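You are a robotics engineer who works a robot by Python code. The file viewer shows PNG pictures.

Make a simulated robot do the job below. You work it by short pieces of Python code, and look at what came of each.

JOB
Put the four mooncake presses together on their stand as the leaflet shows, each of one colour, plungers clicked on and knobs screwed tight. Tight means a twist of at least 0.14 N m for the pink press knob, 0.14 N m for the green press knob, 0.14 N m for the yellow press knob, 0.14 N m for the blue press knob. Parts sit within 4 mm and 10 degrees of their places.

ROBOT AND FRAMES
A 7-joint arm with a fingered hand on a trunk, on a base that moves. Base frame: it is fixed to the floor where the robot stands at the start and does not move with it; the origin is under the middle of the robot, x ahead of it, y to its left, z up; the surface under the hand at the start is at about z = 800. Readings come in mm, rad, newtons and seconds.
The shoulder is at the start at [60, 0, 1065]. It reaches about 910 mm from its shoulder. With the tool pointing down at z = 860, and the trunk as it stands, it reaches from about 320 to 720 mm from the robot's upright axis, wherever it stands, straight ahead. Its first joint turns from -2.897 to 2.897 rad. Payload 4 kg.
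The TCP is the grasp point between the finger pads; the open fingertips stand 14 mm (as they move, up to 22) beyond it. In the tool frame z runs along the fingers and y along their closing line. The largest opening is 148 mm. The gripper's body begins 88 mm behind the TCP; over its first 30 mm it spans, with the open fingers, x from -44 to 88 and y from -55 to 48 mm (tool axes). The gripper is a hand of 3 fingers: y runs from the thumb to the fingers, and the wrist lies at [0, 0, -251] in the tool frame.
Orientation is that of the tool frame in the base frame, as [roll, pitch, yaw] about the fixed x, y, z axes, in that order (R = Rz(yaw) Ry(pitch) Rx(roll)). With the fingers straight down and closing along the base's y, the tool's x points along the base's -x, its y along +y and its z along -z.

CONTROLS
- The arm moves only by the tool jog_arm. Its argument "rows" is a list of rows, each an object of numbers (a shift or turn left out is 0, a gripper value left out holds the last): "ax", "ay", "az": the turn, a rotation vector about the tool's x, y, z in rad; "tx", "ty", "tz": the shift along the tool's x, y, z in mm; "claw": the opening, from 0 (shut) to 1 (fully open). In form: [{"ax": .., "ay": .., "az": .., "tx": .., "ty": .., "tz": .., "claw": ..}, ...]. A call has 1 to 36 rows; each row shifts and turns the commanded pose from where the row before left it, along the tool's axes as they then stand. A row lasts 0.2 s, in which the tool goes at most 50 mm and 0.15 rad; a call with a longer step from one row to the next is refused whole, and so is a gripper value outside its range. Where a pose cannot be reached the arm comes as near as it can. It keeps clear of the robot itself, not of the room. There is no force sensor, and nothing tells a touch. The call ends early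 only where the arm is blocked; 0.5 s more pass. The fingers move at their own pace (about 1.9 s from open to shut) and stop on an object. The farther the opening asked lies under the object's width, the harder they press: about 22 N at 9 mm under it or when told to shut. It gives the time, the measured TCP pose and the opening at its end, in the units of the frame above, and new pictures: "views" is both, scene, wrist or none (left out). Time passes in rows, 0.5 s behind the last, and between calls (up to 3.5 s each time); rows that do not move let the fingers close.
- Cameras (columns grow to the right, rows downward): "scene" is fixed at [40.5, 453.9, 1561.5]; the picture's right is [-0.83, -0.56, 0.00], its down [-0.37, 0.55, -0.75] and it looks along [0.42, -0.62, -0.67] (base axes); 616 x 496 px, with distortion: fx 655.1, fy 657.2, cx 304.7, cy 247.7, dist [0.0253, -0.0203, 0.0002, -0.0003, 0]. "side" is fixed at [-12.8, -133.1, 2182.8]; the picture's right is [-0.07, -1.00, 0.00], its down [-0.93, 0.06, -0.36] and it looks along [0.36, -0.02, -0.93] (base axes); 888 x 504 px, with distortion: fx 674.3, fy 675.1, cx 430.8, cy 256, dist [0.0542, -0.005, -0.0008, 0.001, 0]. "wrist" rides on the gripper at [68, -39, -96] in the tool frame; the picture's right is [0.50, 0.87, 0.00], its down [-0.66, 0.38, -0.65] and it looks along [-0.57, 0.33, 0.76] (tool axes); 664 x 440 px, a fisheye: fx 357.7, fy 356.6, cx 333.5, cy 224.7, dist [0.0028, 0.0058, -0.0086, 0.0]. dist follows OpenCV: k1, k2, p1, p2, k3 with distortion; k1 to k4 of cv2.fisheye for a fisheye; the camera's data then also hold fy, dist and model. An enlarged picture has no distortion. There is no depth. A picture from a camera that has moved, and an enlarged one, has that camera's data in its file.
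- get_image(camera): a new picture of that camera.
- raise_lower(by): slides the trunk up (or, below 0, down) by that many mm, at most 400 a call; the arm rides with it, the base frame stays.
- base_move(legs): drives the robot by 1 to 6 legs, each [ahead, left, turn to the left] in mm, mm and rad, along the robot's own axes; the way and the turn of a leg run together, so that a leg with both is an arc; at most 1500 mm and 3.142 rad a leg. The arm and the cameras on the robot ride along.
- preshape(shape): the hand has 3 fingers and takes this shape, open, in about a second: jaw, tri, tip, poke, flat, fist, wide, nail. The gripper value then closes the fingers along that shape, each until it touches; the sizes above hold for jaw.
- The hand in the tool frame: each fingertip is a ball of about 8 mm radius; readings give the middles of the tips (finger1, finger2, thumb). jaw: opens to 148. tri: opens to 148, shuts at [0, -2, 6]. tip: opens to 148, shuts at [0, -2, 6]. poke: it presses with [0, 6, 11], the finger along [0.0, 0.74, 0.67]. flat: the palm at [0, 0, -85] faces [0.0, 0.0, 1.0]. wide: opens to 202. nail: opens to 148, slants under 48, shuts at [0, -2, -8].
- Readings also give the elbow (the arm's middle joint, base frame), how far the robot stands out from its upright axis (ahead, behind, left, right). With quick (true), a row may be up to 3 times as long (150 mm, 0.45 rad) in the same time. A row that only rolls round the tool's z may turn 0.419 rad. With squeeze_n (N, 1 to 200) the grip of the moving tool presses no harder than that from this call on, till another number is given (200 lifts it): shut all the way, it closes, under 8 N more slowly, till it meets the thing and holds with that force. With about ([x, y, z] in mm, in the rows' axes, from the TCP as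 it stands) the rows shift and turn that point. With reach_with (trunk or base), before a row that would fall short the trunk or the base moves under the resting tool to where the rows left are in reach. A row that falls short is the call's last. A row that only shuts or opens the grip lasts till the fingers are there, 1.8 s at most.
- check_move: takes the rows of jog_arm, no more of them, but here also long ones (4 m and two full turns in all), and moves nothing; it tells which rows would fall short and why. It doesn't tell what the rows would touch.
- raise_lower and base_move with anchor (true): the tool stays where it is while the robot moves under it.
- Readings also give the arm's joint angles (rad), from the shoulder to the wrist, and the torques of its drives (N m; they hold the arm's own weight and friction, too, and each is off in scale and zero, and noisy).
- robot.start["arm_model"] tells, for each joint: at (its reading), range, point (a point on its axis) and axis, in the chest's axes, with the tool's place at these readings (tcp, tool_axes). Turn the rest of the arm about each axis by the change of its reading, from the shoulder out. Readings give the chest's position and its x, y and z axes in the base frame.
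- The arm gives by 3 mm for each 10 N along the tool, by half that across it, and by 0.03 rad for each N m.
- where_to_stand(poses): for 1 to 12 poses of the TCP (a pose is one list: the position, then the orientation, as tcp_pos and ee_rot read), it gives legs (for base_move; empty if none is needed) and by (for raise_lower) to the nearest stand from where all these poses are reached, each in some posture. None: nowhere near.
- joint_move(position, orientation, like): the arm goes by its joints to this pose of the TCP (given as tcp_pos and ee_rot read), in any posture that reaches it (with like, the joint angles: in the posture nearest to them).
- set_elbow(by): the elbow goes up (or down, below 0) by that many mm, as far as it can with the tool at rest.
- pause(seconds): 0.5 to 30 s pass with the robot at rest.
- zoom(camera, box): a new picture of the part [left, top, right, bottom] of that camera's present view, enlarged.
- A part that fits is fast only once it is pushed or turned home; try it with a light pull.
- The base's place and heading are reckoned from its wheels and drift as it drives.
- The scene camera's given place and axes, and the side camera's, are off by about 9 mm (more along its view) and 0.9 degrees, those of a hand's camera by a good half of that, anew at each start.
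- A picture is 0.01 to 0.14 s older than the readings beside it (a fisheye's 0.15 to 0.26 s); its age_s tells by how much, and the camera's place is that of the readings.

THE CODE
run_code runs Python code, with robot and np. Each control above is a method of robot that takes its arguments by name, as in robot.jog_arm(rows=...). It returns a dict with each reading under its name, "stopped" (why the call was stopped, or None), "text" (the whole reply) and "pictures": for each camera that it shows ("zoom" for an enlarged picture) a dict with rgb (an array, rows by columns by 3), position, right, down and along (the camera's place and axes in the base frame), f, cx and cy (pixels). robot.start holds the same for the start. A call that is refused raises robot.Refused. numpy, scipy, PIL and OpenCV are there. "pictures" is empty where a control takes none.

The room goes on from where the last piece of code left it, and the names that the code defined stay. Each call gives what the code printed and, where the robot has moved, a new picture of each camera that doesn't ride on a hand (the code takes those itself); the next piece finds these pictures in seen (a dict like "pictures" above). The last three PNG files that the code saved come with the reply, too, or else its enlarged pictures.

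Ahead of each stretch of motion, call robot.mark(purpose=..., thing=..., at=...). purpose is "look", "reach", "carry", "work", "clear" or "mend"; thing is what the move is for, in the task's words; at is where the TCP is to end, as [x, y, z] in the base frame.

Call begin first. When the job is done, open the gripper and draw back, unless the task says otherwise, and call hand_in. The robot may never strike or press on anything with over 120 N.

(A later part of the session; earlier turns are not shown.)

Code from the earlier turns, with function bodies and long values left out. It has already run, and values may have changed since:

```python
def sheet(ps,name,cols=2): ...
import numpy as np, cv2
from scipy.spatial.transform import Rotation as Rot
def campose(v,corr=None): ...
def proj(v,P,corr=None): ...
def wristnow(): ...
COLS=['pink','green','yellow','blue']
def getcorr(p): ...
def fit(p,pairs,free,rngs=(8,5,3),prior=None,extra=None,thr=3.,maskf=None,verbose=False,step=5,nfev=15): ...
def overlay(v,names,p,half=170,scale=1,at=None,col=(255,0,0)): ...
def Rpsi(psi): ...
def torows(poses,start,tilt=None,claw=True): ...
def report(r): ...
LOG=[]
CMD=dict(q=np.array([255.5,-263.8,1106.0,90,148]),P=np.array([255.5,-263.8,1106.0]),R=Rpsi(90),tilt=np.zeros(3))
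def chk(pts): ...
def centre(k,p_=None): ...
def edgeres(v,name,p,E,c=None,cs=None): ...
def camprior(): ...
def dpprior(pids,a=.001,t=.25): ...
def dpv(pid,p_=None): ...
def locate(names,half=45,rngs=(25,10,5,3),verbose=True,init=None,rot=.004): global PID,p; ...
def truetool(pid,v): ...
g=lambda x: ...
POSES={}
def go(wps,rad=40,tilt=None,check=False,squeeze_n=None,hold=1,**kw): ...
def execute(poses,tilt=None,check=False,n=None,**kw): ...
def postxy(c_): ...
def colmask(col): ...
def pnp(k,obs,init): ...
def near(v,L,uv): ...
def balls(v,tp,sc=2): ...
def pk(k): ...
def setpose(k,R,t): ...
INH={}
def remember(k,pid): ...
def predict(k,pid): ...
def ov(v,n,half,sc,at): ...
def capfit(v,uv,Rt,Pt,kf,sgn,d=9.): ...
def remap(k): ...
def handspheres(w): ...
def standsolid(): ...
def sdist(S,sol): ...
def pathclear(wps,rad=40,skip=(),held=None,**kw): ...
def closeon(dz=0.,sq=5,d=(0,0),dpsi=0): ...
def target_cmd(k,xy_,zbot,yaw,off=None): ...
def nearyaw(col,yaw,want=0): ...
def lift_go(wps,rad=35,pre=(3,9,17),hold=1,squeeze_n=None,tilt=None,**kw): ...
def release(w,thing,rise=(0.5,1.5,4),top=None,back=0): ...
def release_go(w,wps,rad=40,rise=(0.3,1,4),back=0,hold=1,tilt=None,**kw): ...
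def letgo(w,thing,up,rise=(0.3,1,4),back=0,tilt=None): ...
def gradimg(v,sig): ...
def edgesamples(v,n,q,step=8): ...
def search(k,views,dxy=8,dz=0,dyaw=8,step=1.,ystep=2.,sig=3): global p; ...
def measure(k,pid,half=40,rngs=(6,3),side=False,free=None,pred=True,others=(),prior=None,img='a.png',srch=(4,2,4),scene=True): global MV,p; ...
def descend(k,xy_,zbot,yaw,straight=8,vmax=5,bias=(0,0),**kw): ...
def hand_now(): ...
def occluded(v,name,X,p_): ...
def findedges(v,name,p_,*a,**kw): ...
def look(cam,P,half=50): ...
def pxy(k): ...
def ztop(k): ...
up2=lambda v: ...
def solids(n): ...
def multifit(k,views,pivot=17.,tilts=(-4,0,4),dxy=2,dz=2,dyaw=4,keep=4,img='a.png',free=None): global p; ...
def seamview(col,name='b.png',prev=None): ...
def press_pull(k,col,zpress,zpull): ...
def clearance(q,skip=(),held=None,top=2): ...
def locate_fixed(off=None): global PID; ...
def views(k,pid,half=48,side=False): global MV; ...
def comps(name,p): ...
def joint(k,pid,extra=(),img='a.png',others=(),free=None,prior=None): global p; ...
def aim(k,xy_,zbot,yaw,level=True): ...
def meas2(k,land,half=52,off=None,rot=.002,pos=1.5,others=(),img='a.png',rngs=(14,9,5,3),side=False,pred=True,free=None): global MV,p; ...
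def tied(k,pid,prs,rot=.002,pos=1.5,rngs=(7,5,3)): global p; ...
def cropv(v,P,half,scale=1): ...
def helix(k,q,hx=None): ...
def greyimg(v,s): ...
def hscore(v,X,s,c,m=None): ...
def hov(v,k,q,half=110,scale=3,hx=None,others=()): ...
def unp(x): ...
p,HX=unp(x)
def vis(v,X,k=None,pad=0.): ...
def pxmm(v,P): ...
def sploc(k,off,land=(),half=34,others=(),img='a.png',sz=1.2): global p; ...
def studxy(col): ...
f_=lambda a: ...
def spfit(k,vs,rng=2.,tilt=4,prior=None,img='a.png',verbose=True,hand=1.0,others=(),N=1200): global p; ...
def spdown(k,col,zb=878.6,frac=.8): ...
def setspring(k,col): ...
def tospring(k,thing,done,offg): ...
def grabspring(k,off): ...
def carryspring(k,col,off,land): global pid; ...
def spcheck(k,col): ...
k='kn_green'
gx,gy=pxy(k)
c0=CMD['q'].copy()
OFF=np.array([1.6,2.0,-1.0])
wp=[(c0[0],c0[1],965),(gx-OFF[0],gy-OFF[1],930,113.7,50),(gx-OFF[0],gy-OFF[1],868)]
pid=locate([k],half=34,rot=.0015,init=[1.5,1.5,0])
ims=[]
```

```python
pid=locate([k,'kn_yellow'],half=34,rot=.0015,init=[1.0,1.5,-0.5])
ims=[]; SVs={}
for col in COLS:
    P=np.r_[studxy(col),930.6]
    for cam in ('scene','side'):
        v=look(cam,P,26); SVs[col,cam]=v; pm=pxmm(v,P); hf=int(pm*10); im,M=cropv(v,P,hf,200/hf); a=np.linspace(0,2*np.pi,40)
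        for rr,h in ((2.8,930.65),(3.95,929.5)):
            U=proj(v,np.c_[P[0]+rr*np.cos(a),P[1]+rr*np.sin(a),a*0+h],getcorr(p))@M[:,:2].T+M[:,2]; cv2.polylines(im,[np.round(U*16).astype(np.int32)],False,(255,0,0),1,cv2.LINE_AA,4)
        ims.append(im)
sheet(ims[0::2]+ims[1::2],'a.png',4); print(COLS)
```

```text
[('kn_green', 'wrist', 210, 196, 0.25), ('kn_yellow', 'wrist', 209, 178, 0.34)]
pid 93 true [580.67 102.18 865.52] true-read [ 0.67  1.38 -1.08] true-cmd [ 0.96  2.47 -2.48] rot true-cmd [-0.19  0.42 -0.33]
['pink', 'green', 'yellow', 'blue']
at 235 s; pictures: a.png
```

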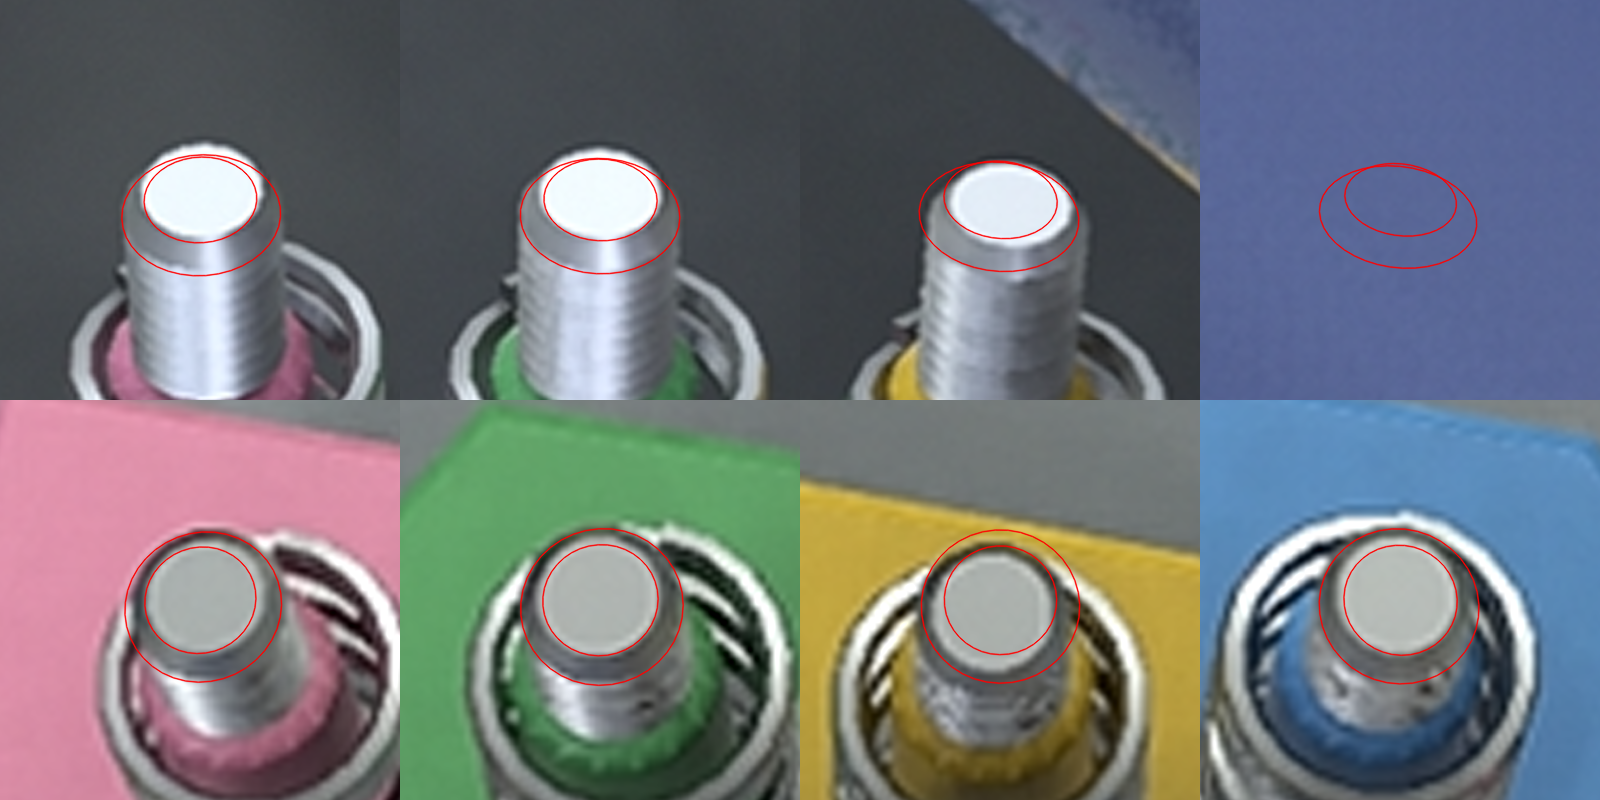

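```python
p['plg_yellow.x']=341.15; p['plg_yellow.y']=-161.15
FC=np.array([0.2,0.8,0])   # where the fingers meet, in the tool frame
def grabknob(k,off,psi=None,sq=5):
    psi=CMD['q'][3] if psi is None else psi
    g=pxy(k)-(Rpsi(psi)@FC)[:2]-np.array(off[:2])
    go([(g[0],g[1],858,psi),(g[0],g[1],837.0-off[2])],rad=5,v0=6,v1=3,hold=0)
    closeon(0,sq)
grabknob(k,[1.0,2.4,-2.0])
for s in ('.dz','.rx','.ry'): p[k+s]=0.
pid=locate(['kn_yellow'],half=34,rot=.0015,init=[0.8,1.4,-0.5])
pid=meas2(k,['kn_yellow'],half=34,pred=False,rngs=(8,5,3),side=True)
```

```text
t 236.0 stopped None tcp [581.7, 101.0, 837.9] err [ 0.9  2.3 -1.1] roterr [ 0.08  0.47 -0.4 ] psi 113.3 w 49.8
   tips [[28.2, 15.8, 6.1], [-27.4, 16.2, 6.5], [0.4, -32.1, 5.6]] q [-0.333, 0.805, -0.216, 1.501, 0.208, 0.866, -1.936] tau [1.08, -14.9, -1.79, -4.57, -0.06, -0.06, -0.1] chest 1064.3
t 237.5 stopped None tcp [581.8, 100.9, 838.1] err [ 1.   2.2 -0.9] roterr [ 0.04  0.27 -0.29] psi 113.41 w 33.9
   tips [[21.6, 11.8, 5.6], [-20.5, 10.7, 6.4], [0.6, -25.8, 6.9]] q [-0.332, 0.805, -0.216, 1.501, 0.208, 0.866, -1.936] tau [0.69, -14.63, -1.98, -4.29, -0.06, -0.08, -0.06] chest 1064.3
[('kn_yellow', 'wrist', 187, 171, 0.29)]
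pid 94 true [581.87 102.16 837.55] true-read [ 0.07  1.26 -0.55] true-cmd [ 1.06  3.51 -1.45] rot true-cmd [-0.05  0.42 -0.29]
[('kn_yellow', 'wrist', 128, 117, 0.2), ('kn_green', 'wrist', 177, 157, 0.34), ('kn_green', 'scene', 48, 44, 0.22), ('kn_green', 'side', 14, 13, 0.22)]
true [581.77 102.14 837.67] true-cmd [ 0.96  3.48 -1.33] [ 0.04  0.45 -0.21]
kn_green [580.66, 100.92, 0.26, 1.08, -0.51, -6.11] bottom 814.01
in hand [ 1.34 -0.75 23.67]
at 238 s; pictures: scene, side, a.png
```

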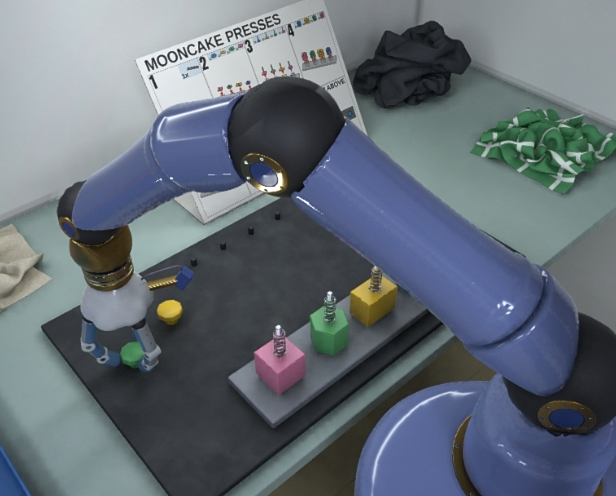

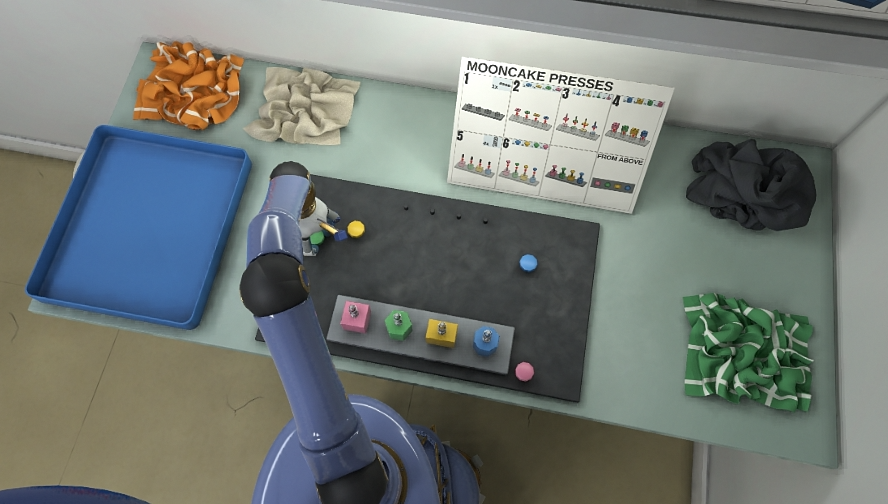

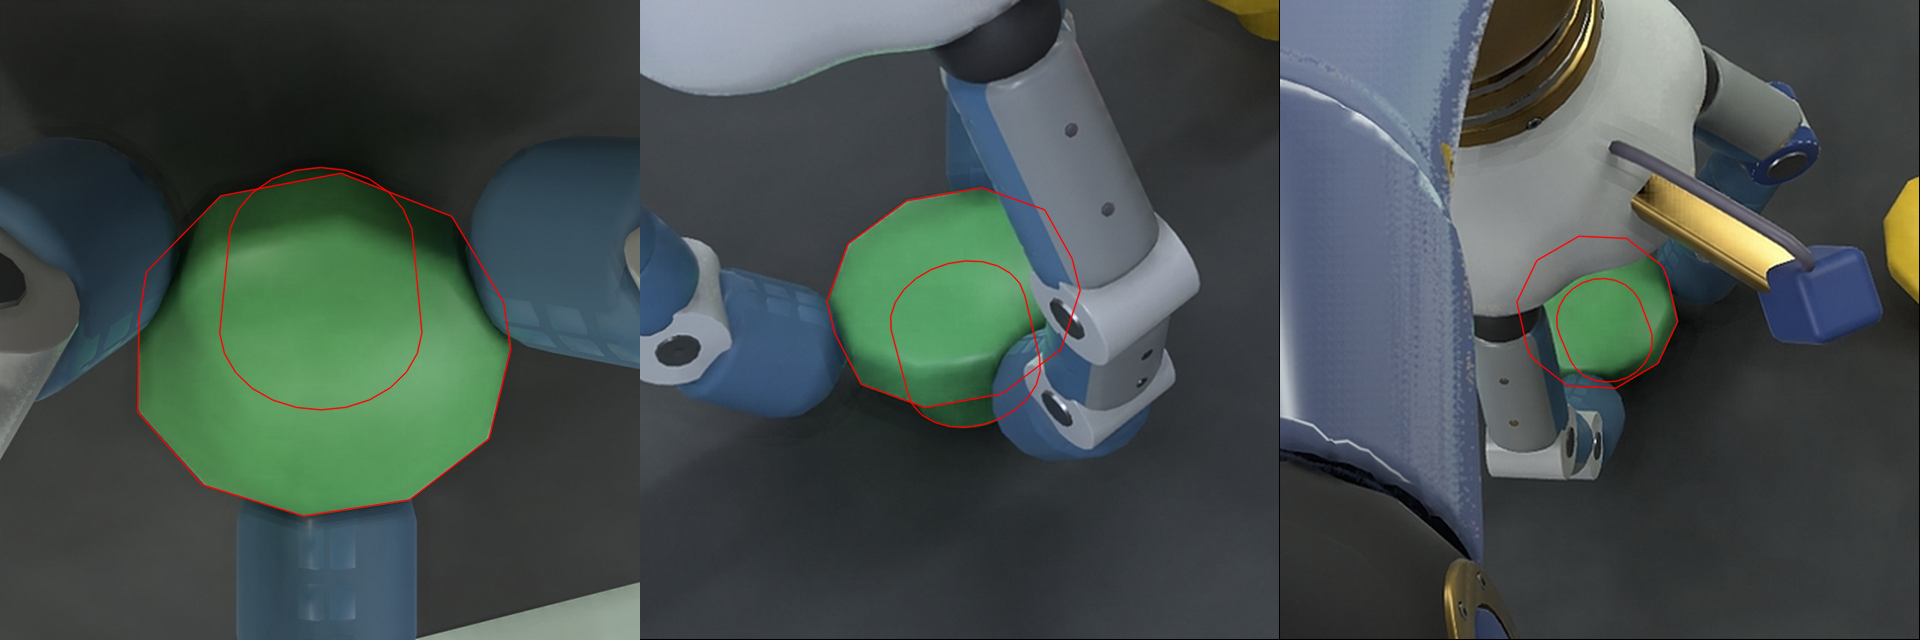

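```python
def carryknob(k,col,off,psi,zb=934.5,top=976,mid=.6):
    tgt=studxy(col); c0=CMD['q'].copy(); off=np.array(off)
    t=np.r_[tgt-(Rpsi(psi)@INH[k][1])[:2]-off[:2],zb+INH[k][1][2]-off[2]]
    robot.mark(purpose='carry',thing='%s press knob'%col,at=[tgt[0],tgt[1],953])
    f_=lambda a:c0[:2]+(t[:2]-c0[:2])*a
    wp=[(c0[0],c0[1],900),(*f_(mid),top,c0[3]+(psi-c0[3])*.7),(t[0],t[1],top,psi),(t[0],t[1],t[2])]
    print(pathclear(wp,18,skip=(k,),held=np.array([[0,0,4,19.],[0,0,14,11]])))
    return wp
wp=carryknob(k,'green',[0.3,1.8,-1.0],120)
r=lift_go(wp,rad=18,pre=(3,9,17),v1=4)
pid=locate(['body_green','body_pink'],half=45,rot=.002,init=[0.8,0.3,0])
pid=meas2(k,['body_green','body_pink'],half=40,rngs=(8,5,3),others=('plg_green',)); print(studxy('green'))
sheet([wristnow()],'w.png',1)
```

```text
[(2.5, 'plg_green', [366.0, -72.0, 958.0]), (16.6, 'sp2', [366.0, -72.0, 958.0]), (30.3, 'kn_yellow', [582.0, 101.0, 838.0]), (44.9, 'plg_pink', [423.0, -27.0, 975.0])]
t 240.7 stopped None tcp [364.4, -72.7, 960.9] err [-0.4  1.5  1.7] roterr [-0.03 -0.02 -0.17] psi 119.83 w 35.5
   tips [[22.3, 12.0, 5.6], [-20.5, 10.7, 6.4], [0.0, -25.9, 5.2]] q [-0.131, 0.037, -0.377, 2.265, 0.019, 0.841, -2.349] tau [0.29, -6.08, 0.04, -4.58, -0.13, -0.07, -0.02] chest 1064.6
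[('body_green', 'wrist', 226, 163, 0.71), ('body_pink', 'wrist', 75, 51, 0.39)]
pid 96 true [365.07 -73.   960.52] true-read [ 0.67 -0.3  -0.38] true-cmd [0.24 1.2  1.36] rot true-cmd [ 0.22 -0.13  0.14]
[('body_green', 'wrist', 223, 165, 0.65), ('body_pink', 'wrist', 71, 52, 0.27), ('kn_green', 'wrist', 150, 125, 0.51), ('kn_green', 'scene', 74, 70, 0.36)]
true [365.33 -72.97 960.65] true-cmd [0.49 1.22 1.48] [0.19 0.04 0.14]
kn_green [364.77, -74.22, 123.25, 0.7, -1.03, 0.17] bottom 937.0
in hand [ 1.13 -0.88 23.64]
[364.3458242  -73.72204244]
at 241 s; pictures: scene, side, a.png, w.png
```

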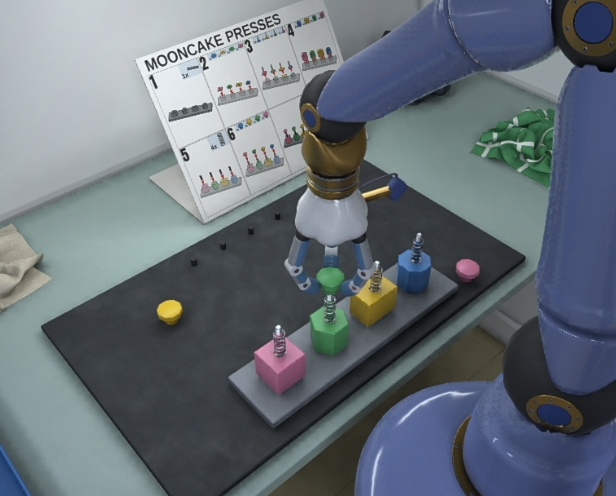

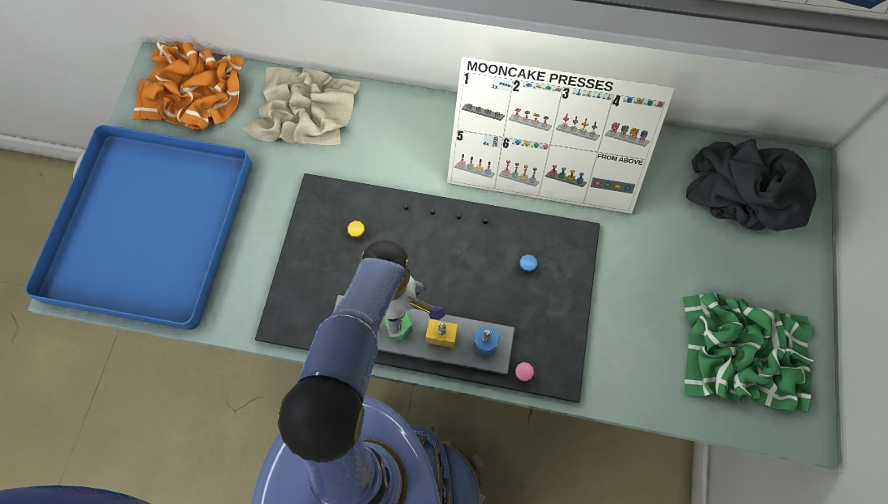

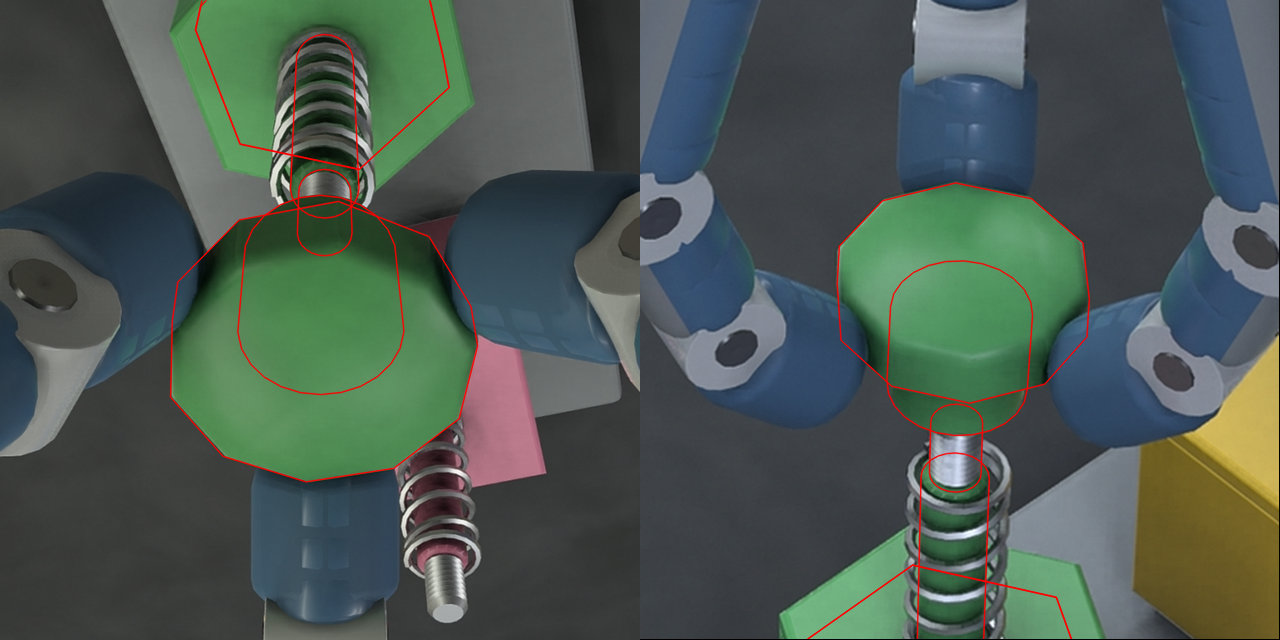

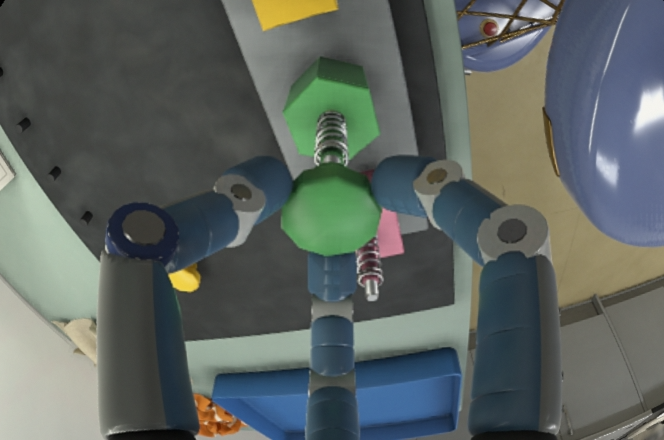

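```python
p[k+'.rx']*=.5; p[k+'.ry']*=.5
q1,tl=aim(k,studxy('green'),928.3,p[k+'.yaw']); c0=CMD['q'].copy(); d=q1-c0; print(d.round(2),np.degrees(tl).round(2))
ps=[c0+[d[0]*a,d[1]*a,z,0,0] for a,z in zip([.7]+[1]*20,[-1.5,-3.5,-5.5,-7.2,d[2],d[2]])]
r=execute(ps,tilt=tl,n=2)
pid=meas2(k,['body_green','body_pink'],half=40,rngs=(8,5,3),others=('plg_green',)); print(studxy('green'))
```

```text
[-0.21  0.65 -8.71  0.    0.  ] [-0.35  0.51  0.  ]
t 242.0 stopped None tcp [364.7, -73.8, 950.1] err [ 0.1 -0.2 -0.4] roterr [-0.01 -0.06 -0.17] psi 119.83 w 34.9
   tips [[21.1, 11.4, 5.9], [-20.5, 10.7, 6.4], [0.1, -25.4, 5.8]] q [-0.131, 0.063, -0.374, 2.278, 0.021, 0.813, -2.347] tau [0.98, -6.78, -0.47, -4.5, -0.12, -0.07, -0.12] chest 1064.6
[('body_green', 'wrist', 222, 151, 0.75), ('body_pink', 'wrist', 67, 49, 0.41), ('kn_green', 'wrist', 135, 127, 0.26), ('kn_green', 'scene', 70, 58, 0.51)]
true [364.58 -72.35 951.62] true-cmd [-0.04  1.2   1.16] [ 0.1  -0.33  0.12]
kn_green [364.29, -73.07, 113.58, 1.66, -1.42, 0.57] bottom 927.33
in hand [ 0.49 -0.43 24.29]
[364.3458242  -73.72204244]
at 242 s; pictures: scene, side, a.png
```

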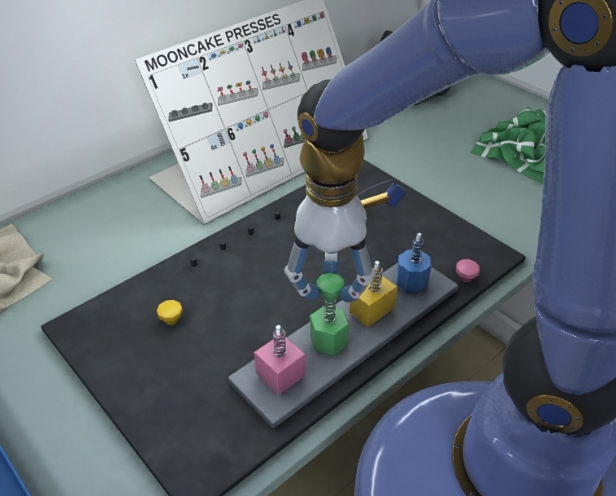

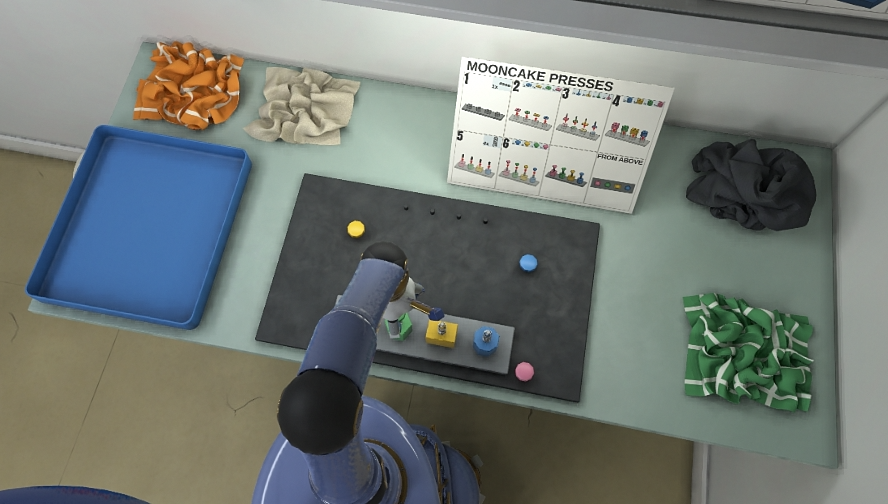

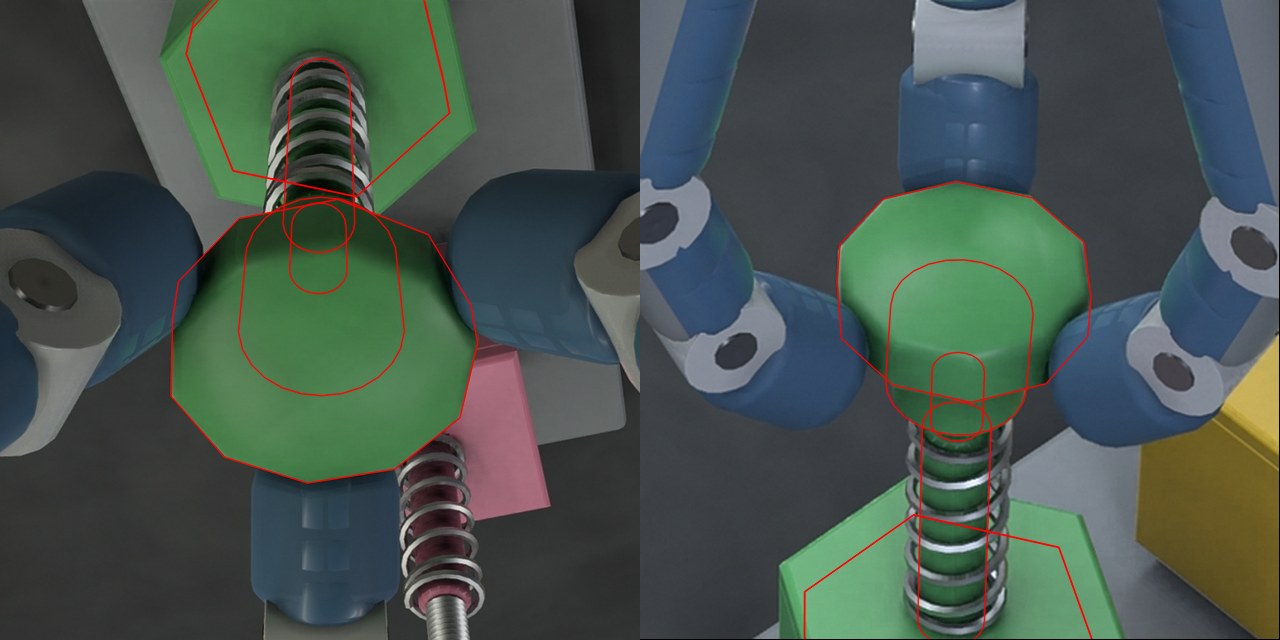

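```python
c0=CMD['q'].copy()
r=execute([c0+[0,0,z,0,0] for z in (-1.5,-3,-4,-4)])
pid=meas2(k,['body_green','body_pink'],half=40,rngs=(8,5,3),others=('plg_green',))
```

```text
t 243.3 stopped None tcp [364.1, -74.8, 947.1] err [-0.5 -1.2  0.6] roterr [ 0.04 -0.16 -0.17] psi 119.83 w 34.8
   tips [[21.0, 12.0, 5.1], [-20.4, 11.8, 6.6], [0.7, -25.5, 5.3]] q [-0.127, 0.073, -0.374, 2.279, 0.028, 0.801, -2.356] tau [1.1, -5.6, -0.8, -3.6, -0.2, -0.29, -0.13] chest 1064.6
[('body_green', 'wrist', 170, 113, 0.73), ('body_pink', 'wrist', 78, 66, 0.42), ('kn_green', 'wrist', 148, 130, 0.35), ('kn_green', 'scene', 73, 67, 0.4)]
true [365.47 -72.6  947.52] true-cmd [0.85 0.95 1.07] [-0.18 -0.07  0.01]
kn_green [364.79, -73.56, 110.2, 0.92, -0.34, 0.15] bottom 923.95
in hand [ 0.8  -0.39 23.58]
at 243 s; pictures: scene, side, a.png
```

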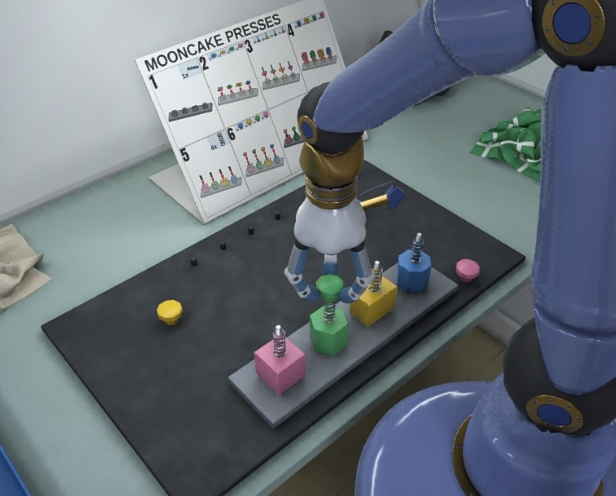

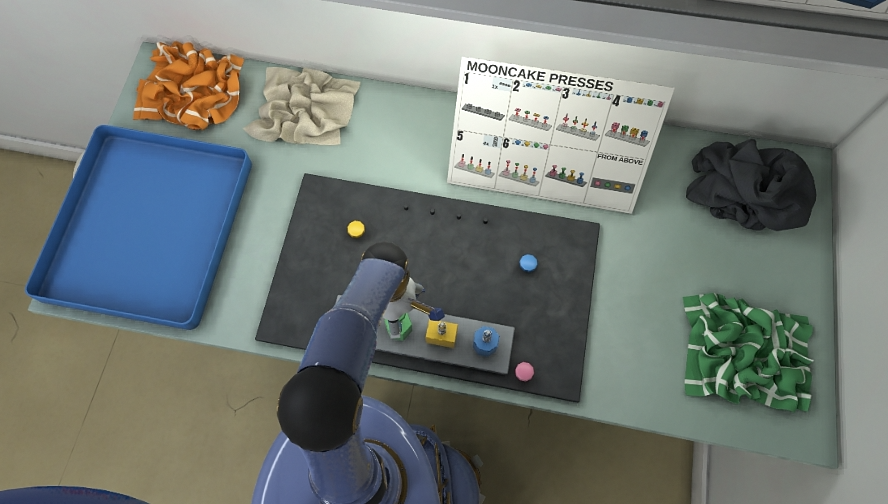

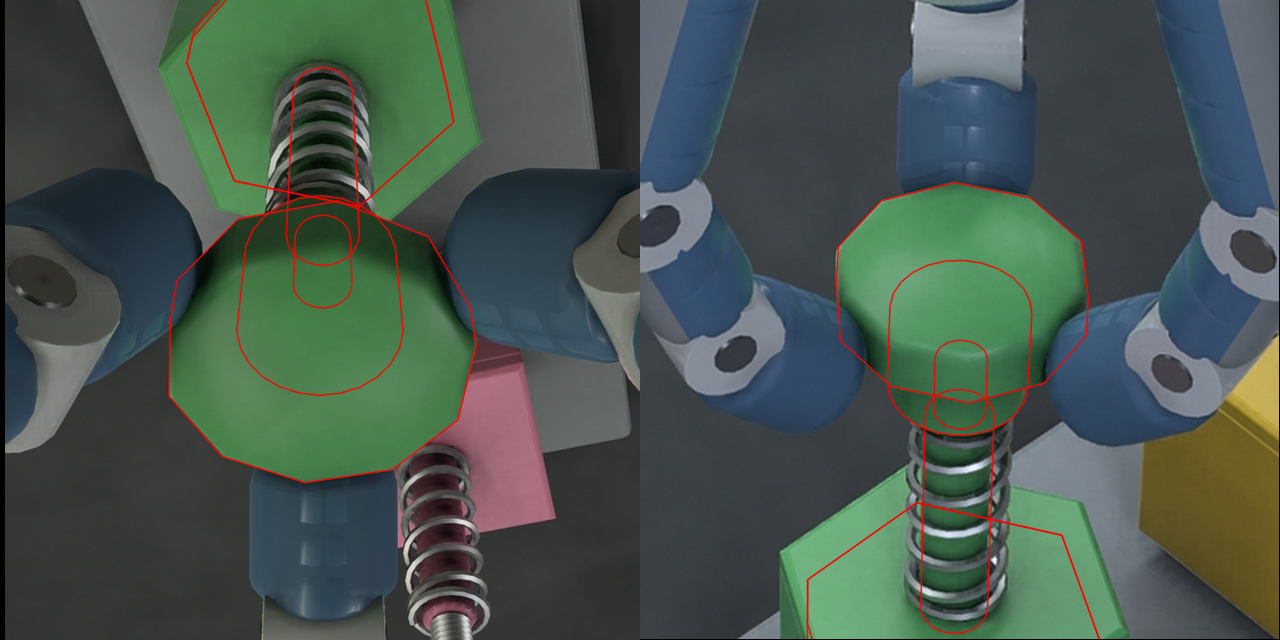

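```python
def spinrows(deg,dz=0.,about=(0,0),vmax=.40,ramp=(.08,.15,.28),tail=(.2,.08),claw=None,d=(0,0)):
    """rows that roll the tool clockwise (deg>0) round a point of the tool; small shifts ride on the slow rows"""
    A=abs(np.radians(deg)); sg=np.sign(deg); ramp=[min(a,vmax) for a in ramp]; tail=[min(a,vmax) for a in tail]
    mid=A-sum(ramp)-sum(tail)
    if mid<0: st=list(np.array(ramp+tail)*A/(sum(ramp)+sum(tail)))
    else: n=int(np.ceil(mid/vmax)); st=ramp+[mid/n]*n+tail
    slow=[i for i,a in enumerate(st) if a<=.15]; rows=[]; P=CMD['P'].copy(); R=CMD['R'].copy(); ab=np.array([about[0],about[1],0.])
    for i,a in enumerate(st):
        row={'az':float(sg*a)}; t=np.zeros(3)
        if i in slow and (dz or d[0] or d[1]):
            t=R.T@np.array([d[0],d[1],dz])/len(slow); row.update(tx=float(t[0]),ty=float(t[1]),tz=float(t[2]))
        if claw is not None: row['claw']=claw
        Rn=R@Rot.from_rotvec([0,0,sg*a]).as_matrix(); P=P+R@ab+R@t-Rn@ab; R=Rn; rows.append(row)
    return rows,P,R
def spin(deg,dz=0.,about=(0,0),check=False,hold=0,sq=None,**kw):
    rows,P,R=spinrows(deg,dz,about,**kw); rows+=[{'az':0.}]*hold; ex={} if about==(0,0) else dict(about=[float(about[0]),float(about[1]),0.])
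    if check: return robot.check_move(rows=rows)['text']
    if sq: ex['squeeze_n']=sq
    r=robot.jog_arm(rows=rows,**ex); q=CMD['q'].copy(); q[:3]=P; q[3]-=deg
    CMD.update(q=q,P=P,R=R); LOG.append((dict(CMD),r)); globals()['last']=r; report(r); return r
print(spin(295,check=True)[:300]); print(spinrows(120,-.5)[0])
print(np.abs(Rot.from_rotvec(CMD['tilt']).as_matrix()@Rpsi(CMD['q'][3])-CMD['R']).max())
robot.mark(purpose='work',thing='green press knob',at=[364.3,-73.7,944])
try:
    r=spin(120,-.5,about=(.6,-.5),vmax=.3,hold=1)
except robot.Refused as e: print('refused',e)
pid=meas2(k,['body_green','body_pink','body_yellow'],half=40,rngs=(10,6,3),others=('plg_green',))
sheet([wristnow()],'w.png',1)
```

```text
every row is in reach
fingertips at the last pose, as now bent (base frame): [[355.0, -96.0, 941.0], [351.0, -54.0, 940.0], [390.0, -71.0, 941.0]]
[{'az': 0.08, 'tx': -0.0018045232473490626, 'ty': 0.00013890970548850227, 'tz': 0.1666568395767821}, {'az': 0.15, 'tx': -0.0017876509254168276, 'ty': 0.0002826733545250914, 'tz': 0.1666568395767821}, {'az': 0.28}, {'az': 0.3260987755982988}, {'az': 0.3260987755982988}, {'az': 0.3260987755982988}, {'az': 0.3260987755982988}, {'az': 0.2}, {'az': 0.08, 'tx': 0.0008999532456886073, 'ty': 0.0015702497292076354, 'tz': 0.1666568395767821}]
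0.0
t 246.0 stopped None tcp [365.9, -75.8, 945.2] err [ 1.  -0.9 -0.8] roterr [ 0.24  0.09 -0.1 ] psi -0.1 w 34.0
   tips [[22.4, 11.8, 5.9], [-20.7, 13.0, 6.4], [0.0, -25.1, 6.1]] q [-0.213, 0.08, -0.468, 2.276, 0.044, 0.803, -0.281] tau [0.78, -5.51, -0.48, -3.18, -0.03, 0.15, -0.08] chest 1064.6
[('body_green', 'wrist', 115, 57, 1.01), ('body_pink', 'wrist', 209, 131, 0.73), ('body_yellow', 'wrist', 70, 63, 0.21), ('kn_green', 'wrist', 147, 138, 0.2), ('kn_green', 'scene', 74, 60, 0.36)]
true [364.31 -75.02 946.66] true-cmd [-0.54 -0.13  0.7 ] [0.39 0.05 0.15]
kn_green [363.87, -73.57, 109.46, -0.48, -0.46, -117.85] bottom 923.21
in hand [ 1.43 -0.21 23.46]
at 246 s; pictures: scene, side, a.png, w.png
```

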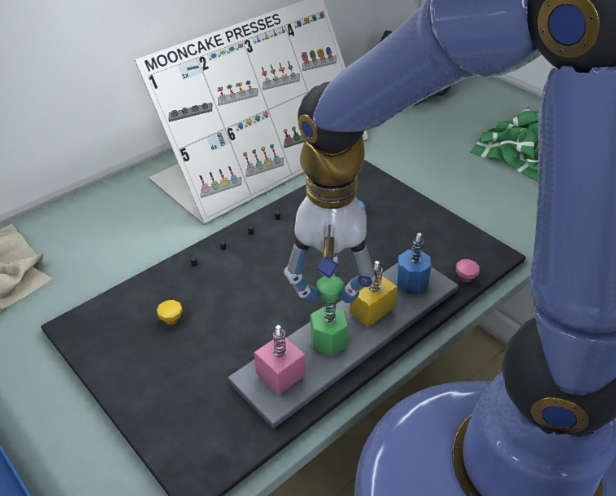

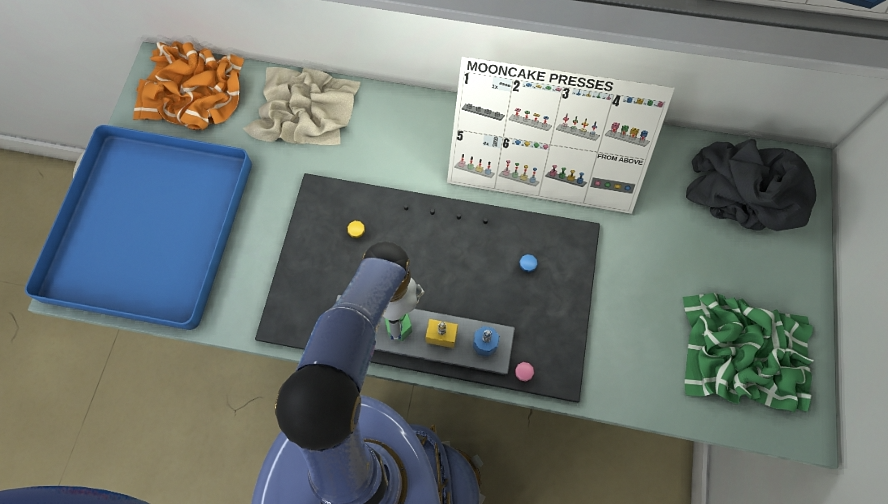

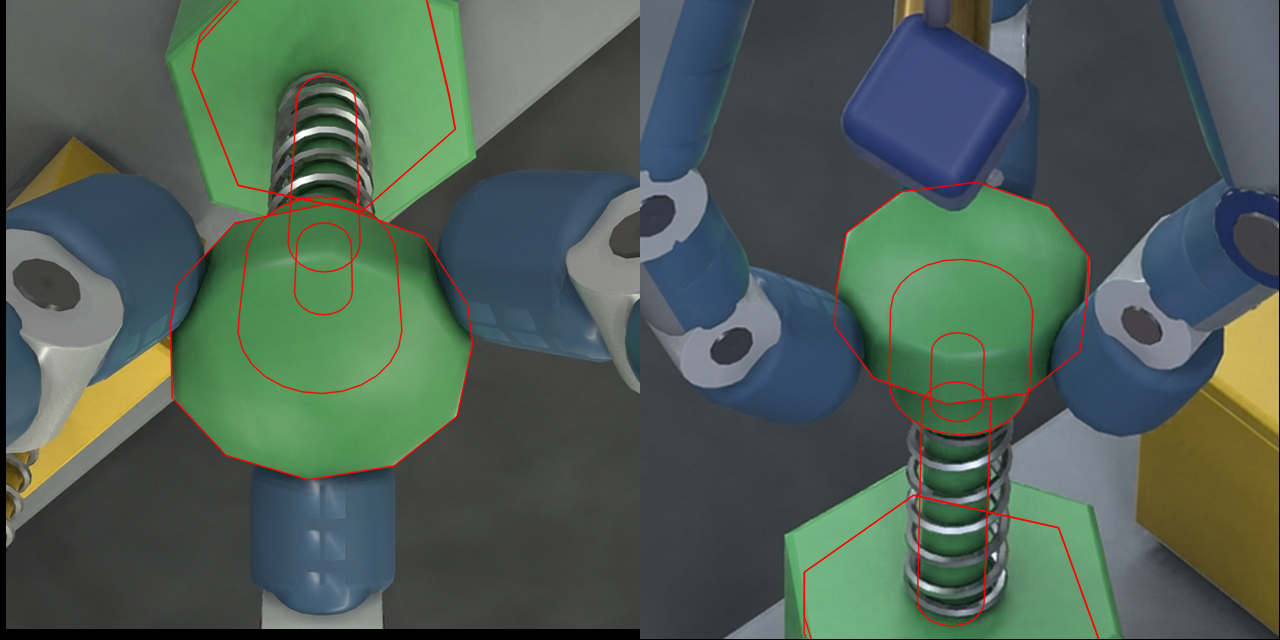

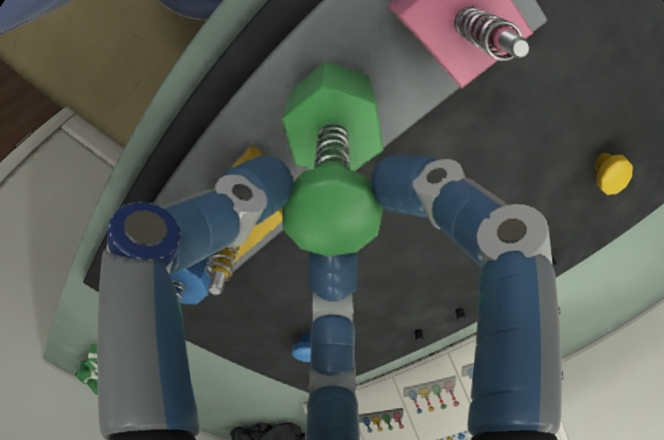

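```python
r=spin(176,-.7,about=(.8,-.4),vmax=.4,hold=1)
def knobz(k,col,img='a.png',wrist=False,dzs=np.arange(-3,1.6,.5)):
    """height and turn of a knob on its rod, from the scene camera"""
    global p
    P=studxy(col); v=look('scene',centre(k),40); vs=[v]
    best=None
    for dz in dzs[::2]:
      for dy in (0,12,24):
        q=dict(p); q[k+'.x'],q[k+'.y']=P; q[k+'.rx']=q[k+'.ry']=0.; q[k+'.dz']+=dz; q[k+'.yaw']+=dy
        q=fit(q,[(v,k)],[k+'.x',k+'.y',k+'.dz',k+'.yaw'],rngs=(9,5,3),thr=2,prior={k+'.x':(P[0],.05),k+'.y':(P[1],.05)})
        n=q['_info'][0][3]-20*(q['_info'][0][4] or 3)
        if best is None or n>best[0]: best=(n,q)
    q=best[1]; e=np.array(v['right'][:2]); e/=np.linalg.norm(e)
    q=fit(q,[(v,k)],[k+'.x',k+'.y',k+'.dz',k+'.yaw'],rngs=(4,3),thr=2,prior={k+'.x':(P[0],.25),k+'.y':(P[1],.25)})
    d=np.array([q[k+'.x'],q[k+'.y']])-P; ray_=centre(k,q)-campose(v,getcorr(p))[1]; hz=ray_[:2]/np.linalg.norm(ray_[:2]); s=d@hz
    q[k+'.x']-=s*hz[0]; q[k+'.y']-=s*hz[1]; q[k+'.dz']-=s*ray_[2]/np.linalg.norm(ray_[:2])
    y0=p[k+'.yaw']; q[k+'.yaw']=y0+(q[k+'.yaw']-y0+18)%36-18
    for s_ in pk(k): p[s_]=q[s_]
    print(k,'scene: bottom',round(p['zmat']+p[k+'.dz'],2),'yaw',round(p[k+'.yaw'],1),'slip',round(p[k+'.yaw']-y0,1),'xy',(pxy(k)-P).round(2),q['_info'])
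    if img: sheet([overlay(v,[k,'body_'+col],p,250,1.4)],img,1)
p[k+'.yaw']-=176; knobz(k,'green')
pid=locate_fixed(np.array([0.3,0.5,0.7])); print(INH[k][1])
sheet([wristnow()],'w.png',1)
```

```text
t 248.9 stopped None tcp [363.5, -74.7, 944.0] err [-0.5 -1.4 -1.3] roterr [ 0.08  0.02 -0.29] psi -176.29 w 35.0
   tips [[22.4, 11.8, 5.9], [-20.7, 13.0, 6.4], [0.2, -25.6, 5.3]] q [-0.504, 0.096, -0.766, 2.283, 0.084, 0.798, 2.758] tau [0.51, -5.12, -0.44, -3.26, 0.13, -0.34, -0.08] chest 1065.1
kn_green scene: bottom 921.92 yaw -295.9 slip -2.1 xy [0.45 0.28] [('kn_green', 'scene', 27, 21, 0.45)]
[ 1.42958292 -0.2134769  23.45681548]
at 249 s; pictures: scene, side, a.png, w.png
```

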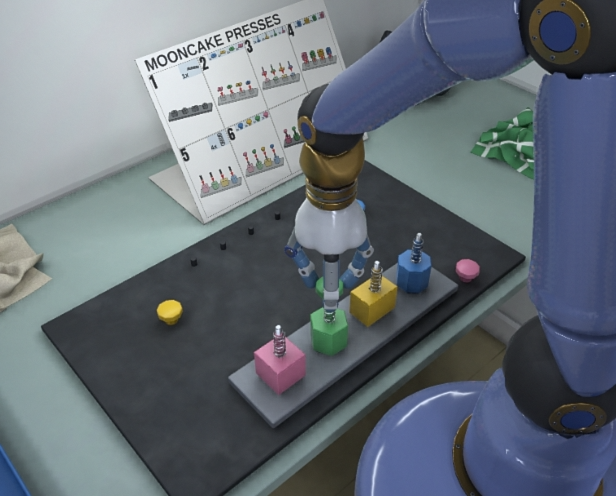

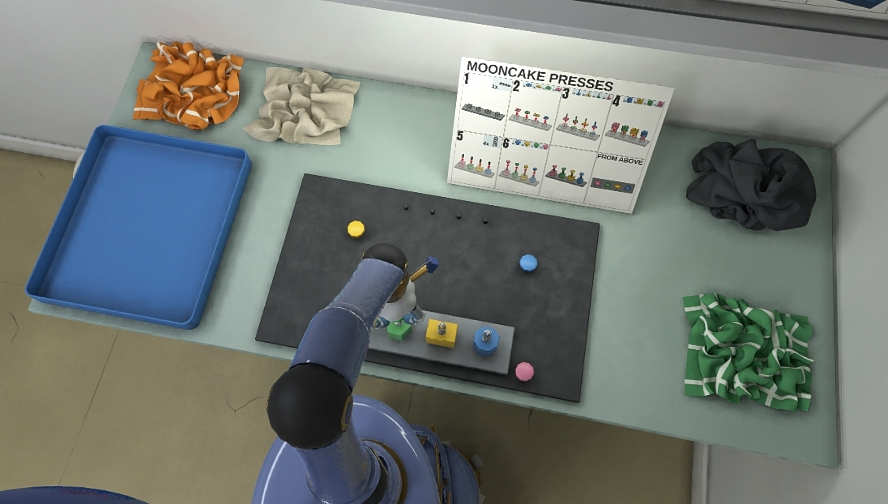

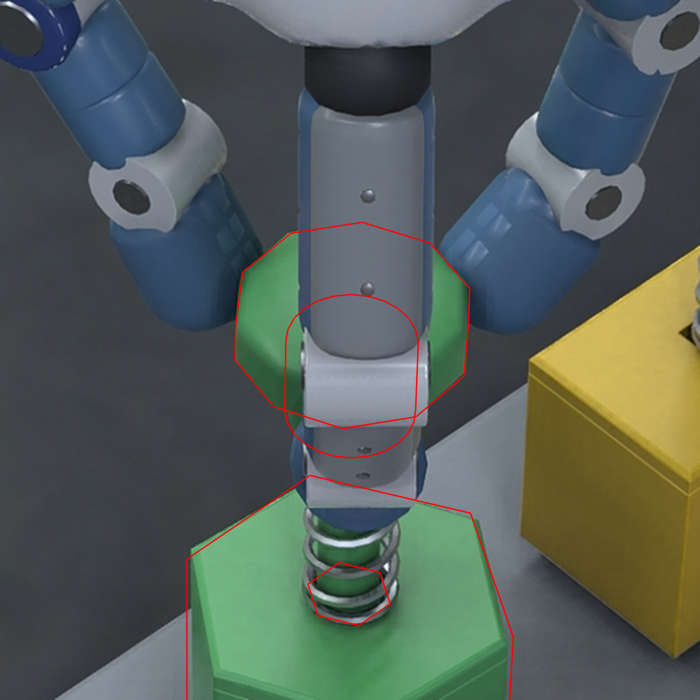

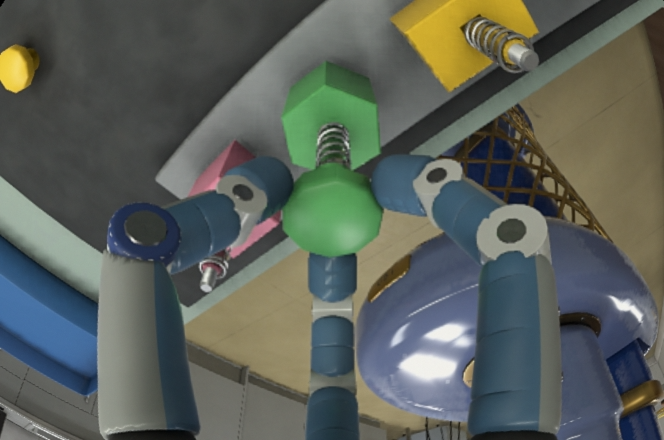

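```python
def claw_of(w):
    rows,_=torows([np.r_[CMD['q'][:4],w]],(CMD['P'],CMD['R']),[CMD['tilt']]); return rows[0]['claw']
def rewind(deg,w=47,dz=0.,about=(0,0),d=(0,0),close=None,check=False):
    rows,P,R=spinrows(-deg,dz,about,vmax=.415,ramp=(.12,.3),tail=(.28,.12),d=d); cl=claw_of(w)
    if check: return robot.check_move(rows=rows)['text']
    rows=[{'claw':cl}]+rows; ex={} if about==(0,0) else dict(about=[float(about[0]),float(about[1]),0.])
    if close: rows+=[{'claw':0.}]; ex['squeeze_n']=close
    else: rows+=[{'az':0.}]
    r=robot.jog_arm(rows=rows,**ex); q=CMD['q'].copy(); q[:3]=P; q[3]+=deg; q[4]=0 if close else w
    CMD.update(q=q,P=P,R=R); LOG.append((dict(CMD),r)); globals()['last']=r; report(r); return r
print(rewind(324,check=True)[:200])
r=rewind(324,about=(.8,-.4))
knobz(k,'green')
pid=locate(['body_pink','body_green',k],half=45,rot=.002,init=[0.5,0.5,0])
sheet([wristnow(),overlay(POSES[pid]['prs'][-1][0],[k],p,220)],'w.png',2)
```

```text
every row is in reach
fingertips at the last pose, as now bent (base frame): [[342.0, -86.0, 939.0], [365.0, -50.0, 939.0], [385.0, -87.0, 940.0]]
t 253.5 stopped None tcp [364.0, -74.5, 944.2] err [-0.5 -1.3 -1.1] roterr [-0.    0.22  0.07] psi 148.07 w 47.7
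   tips [[27.5, 14.3, 6.4], [-28.9, 15.9, 6.7], [-0.1, -30.7, 5.8]] q [-0.033, 0.08, -0.272, 2.281, 0.017, 0.798, -2.836] tau [0.13, -6.97, 0.12, -3.94, -0.11, -0.17, -0.13] chest 1065.1
kn_green scene: bottom 922.11 yaw -295.0 slip 1.0 xy [-0.12 -0.07] [('kn_green', 'scene', 91, 88, 0.3)]
[('body_pink', 'wrist', 107, 74, 0.52), ('body_green', 'wrist', 98, 51, 0.98), ('kn_green', 'wrist', 148, 113, 0.55)]
pid 102 true [365.39 -72.05 943.81] true-read [ 1.39  2.45 -0.39] true-cmd [ 0.86  1.14 -1.44] rot true-cmd [ 0.13  0.38 -0.33]
at 254 s; pictures: scene, side, a.png, w.png
```

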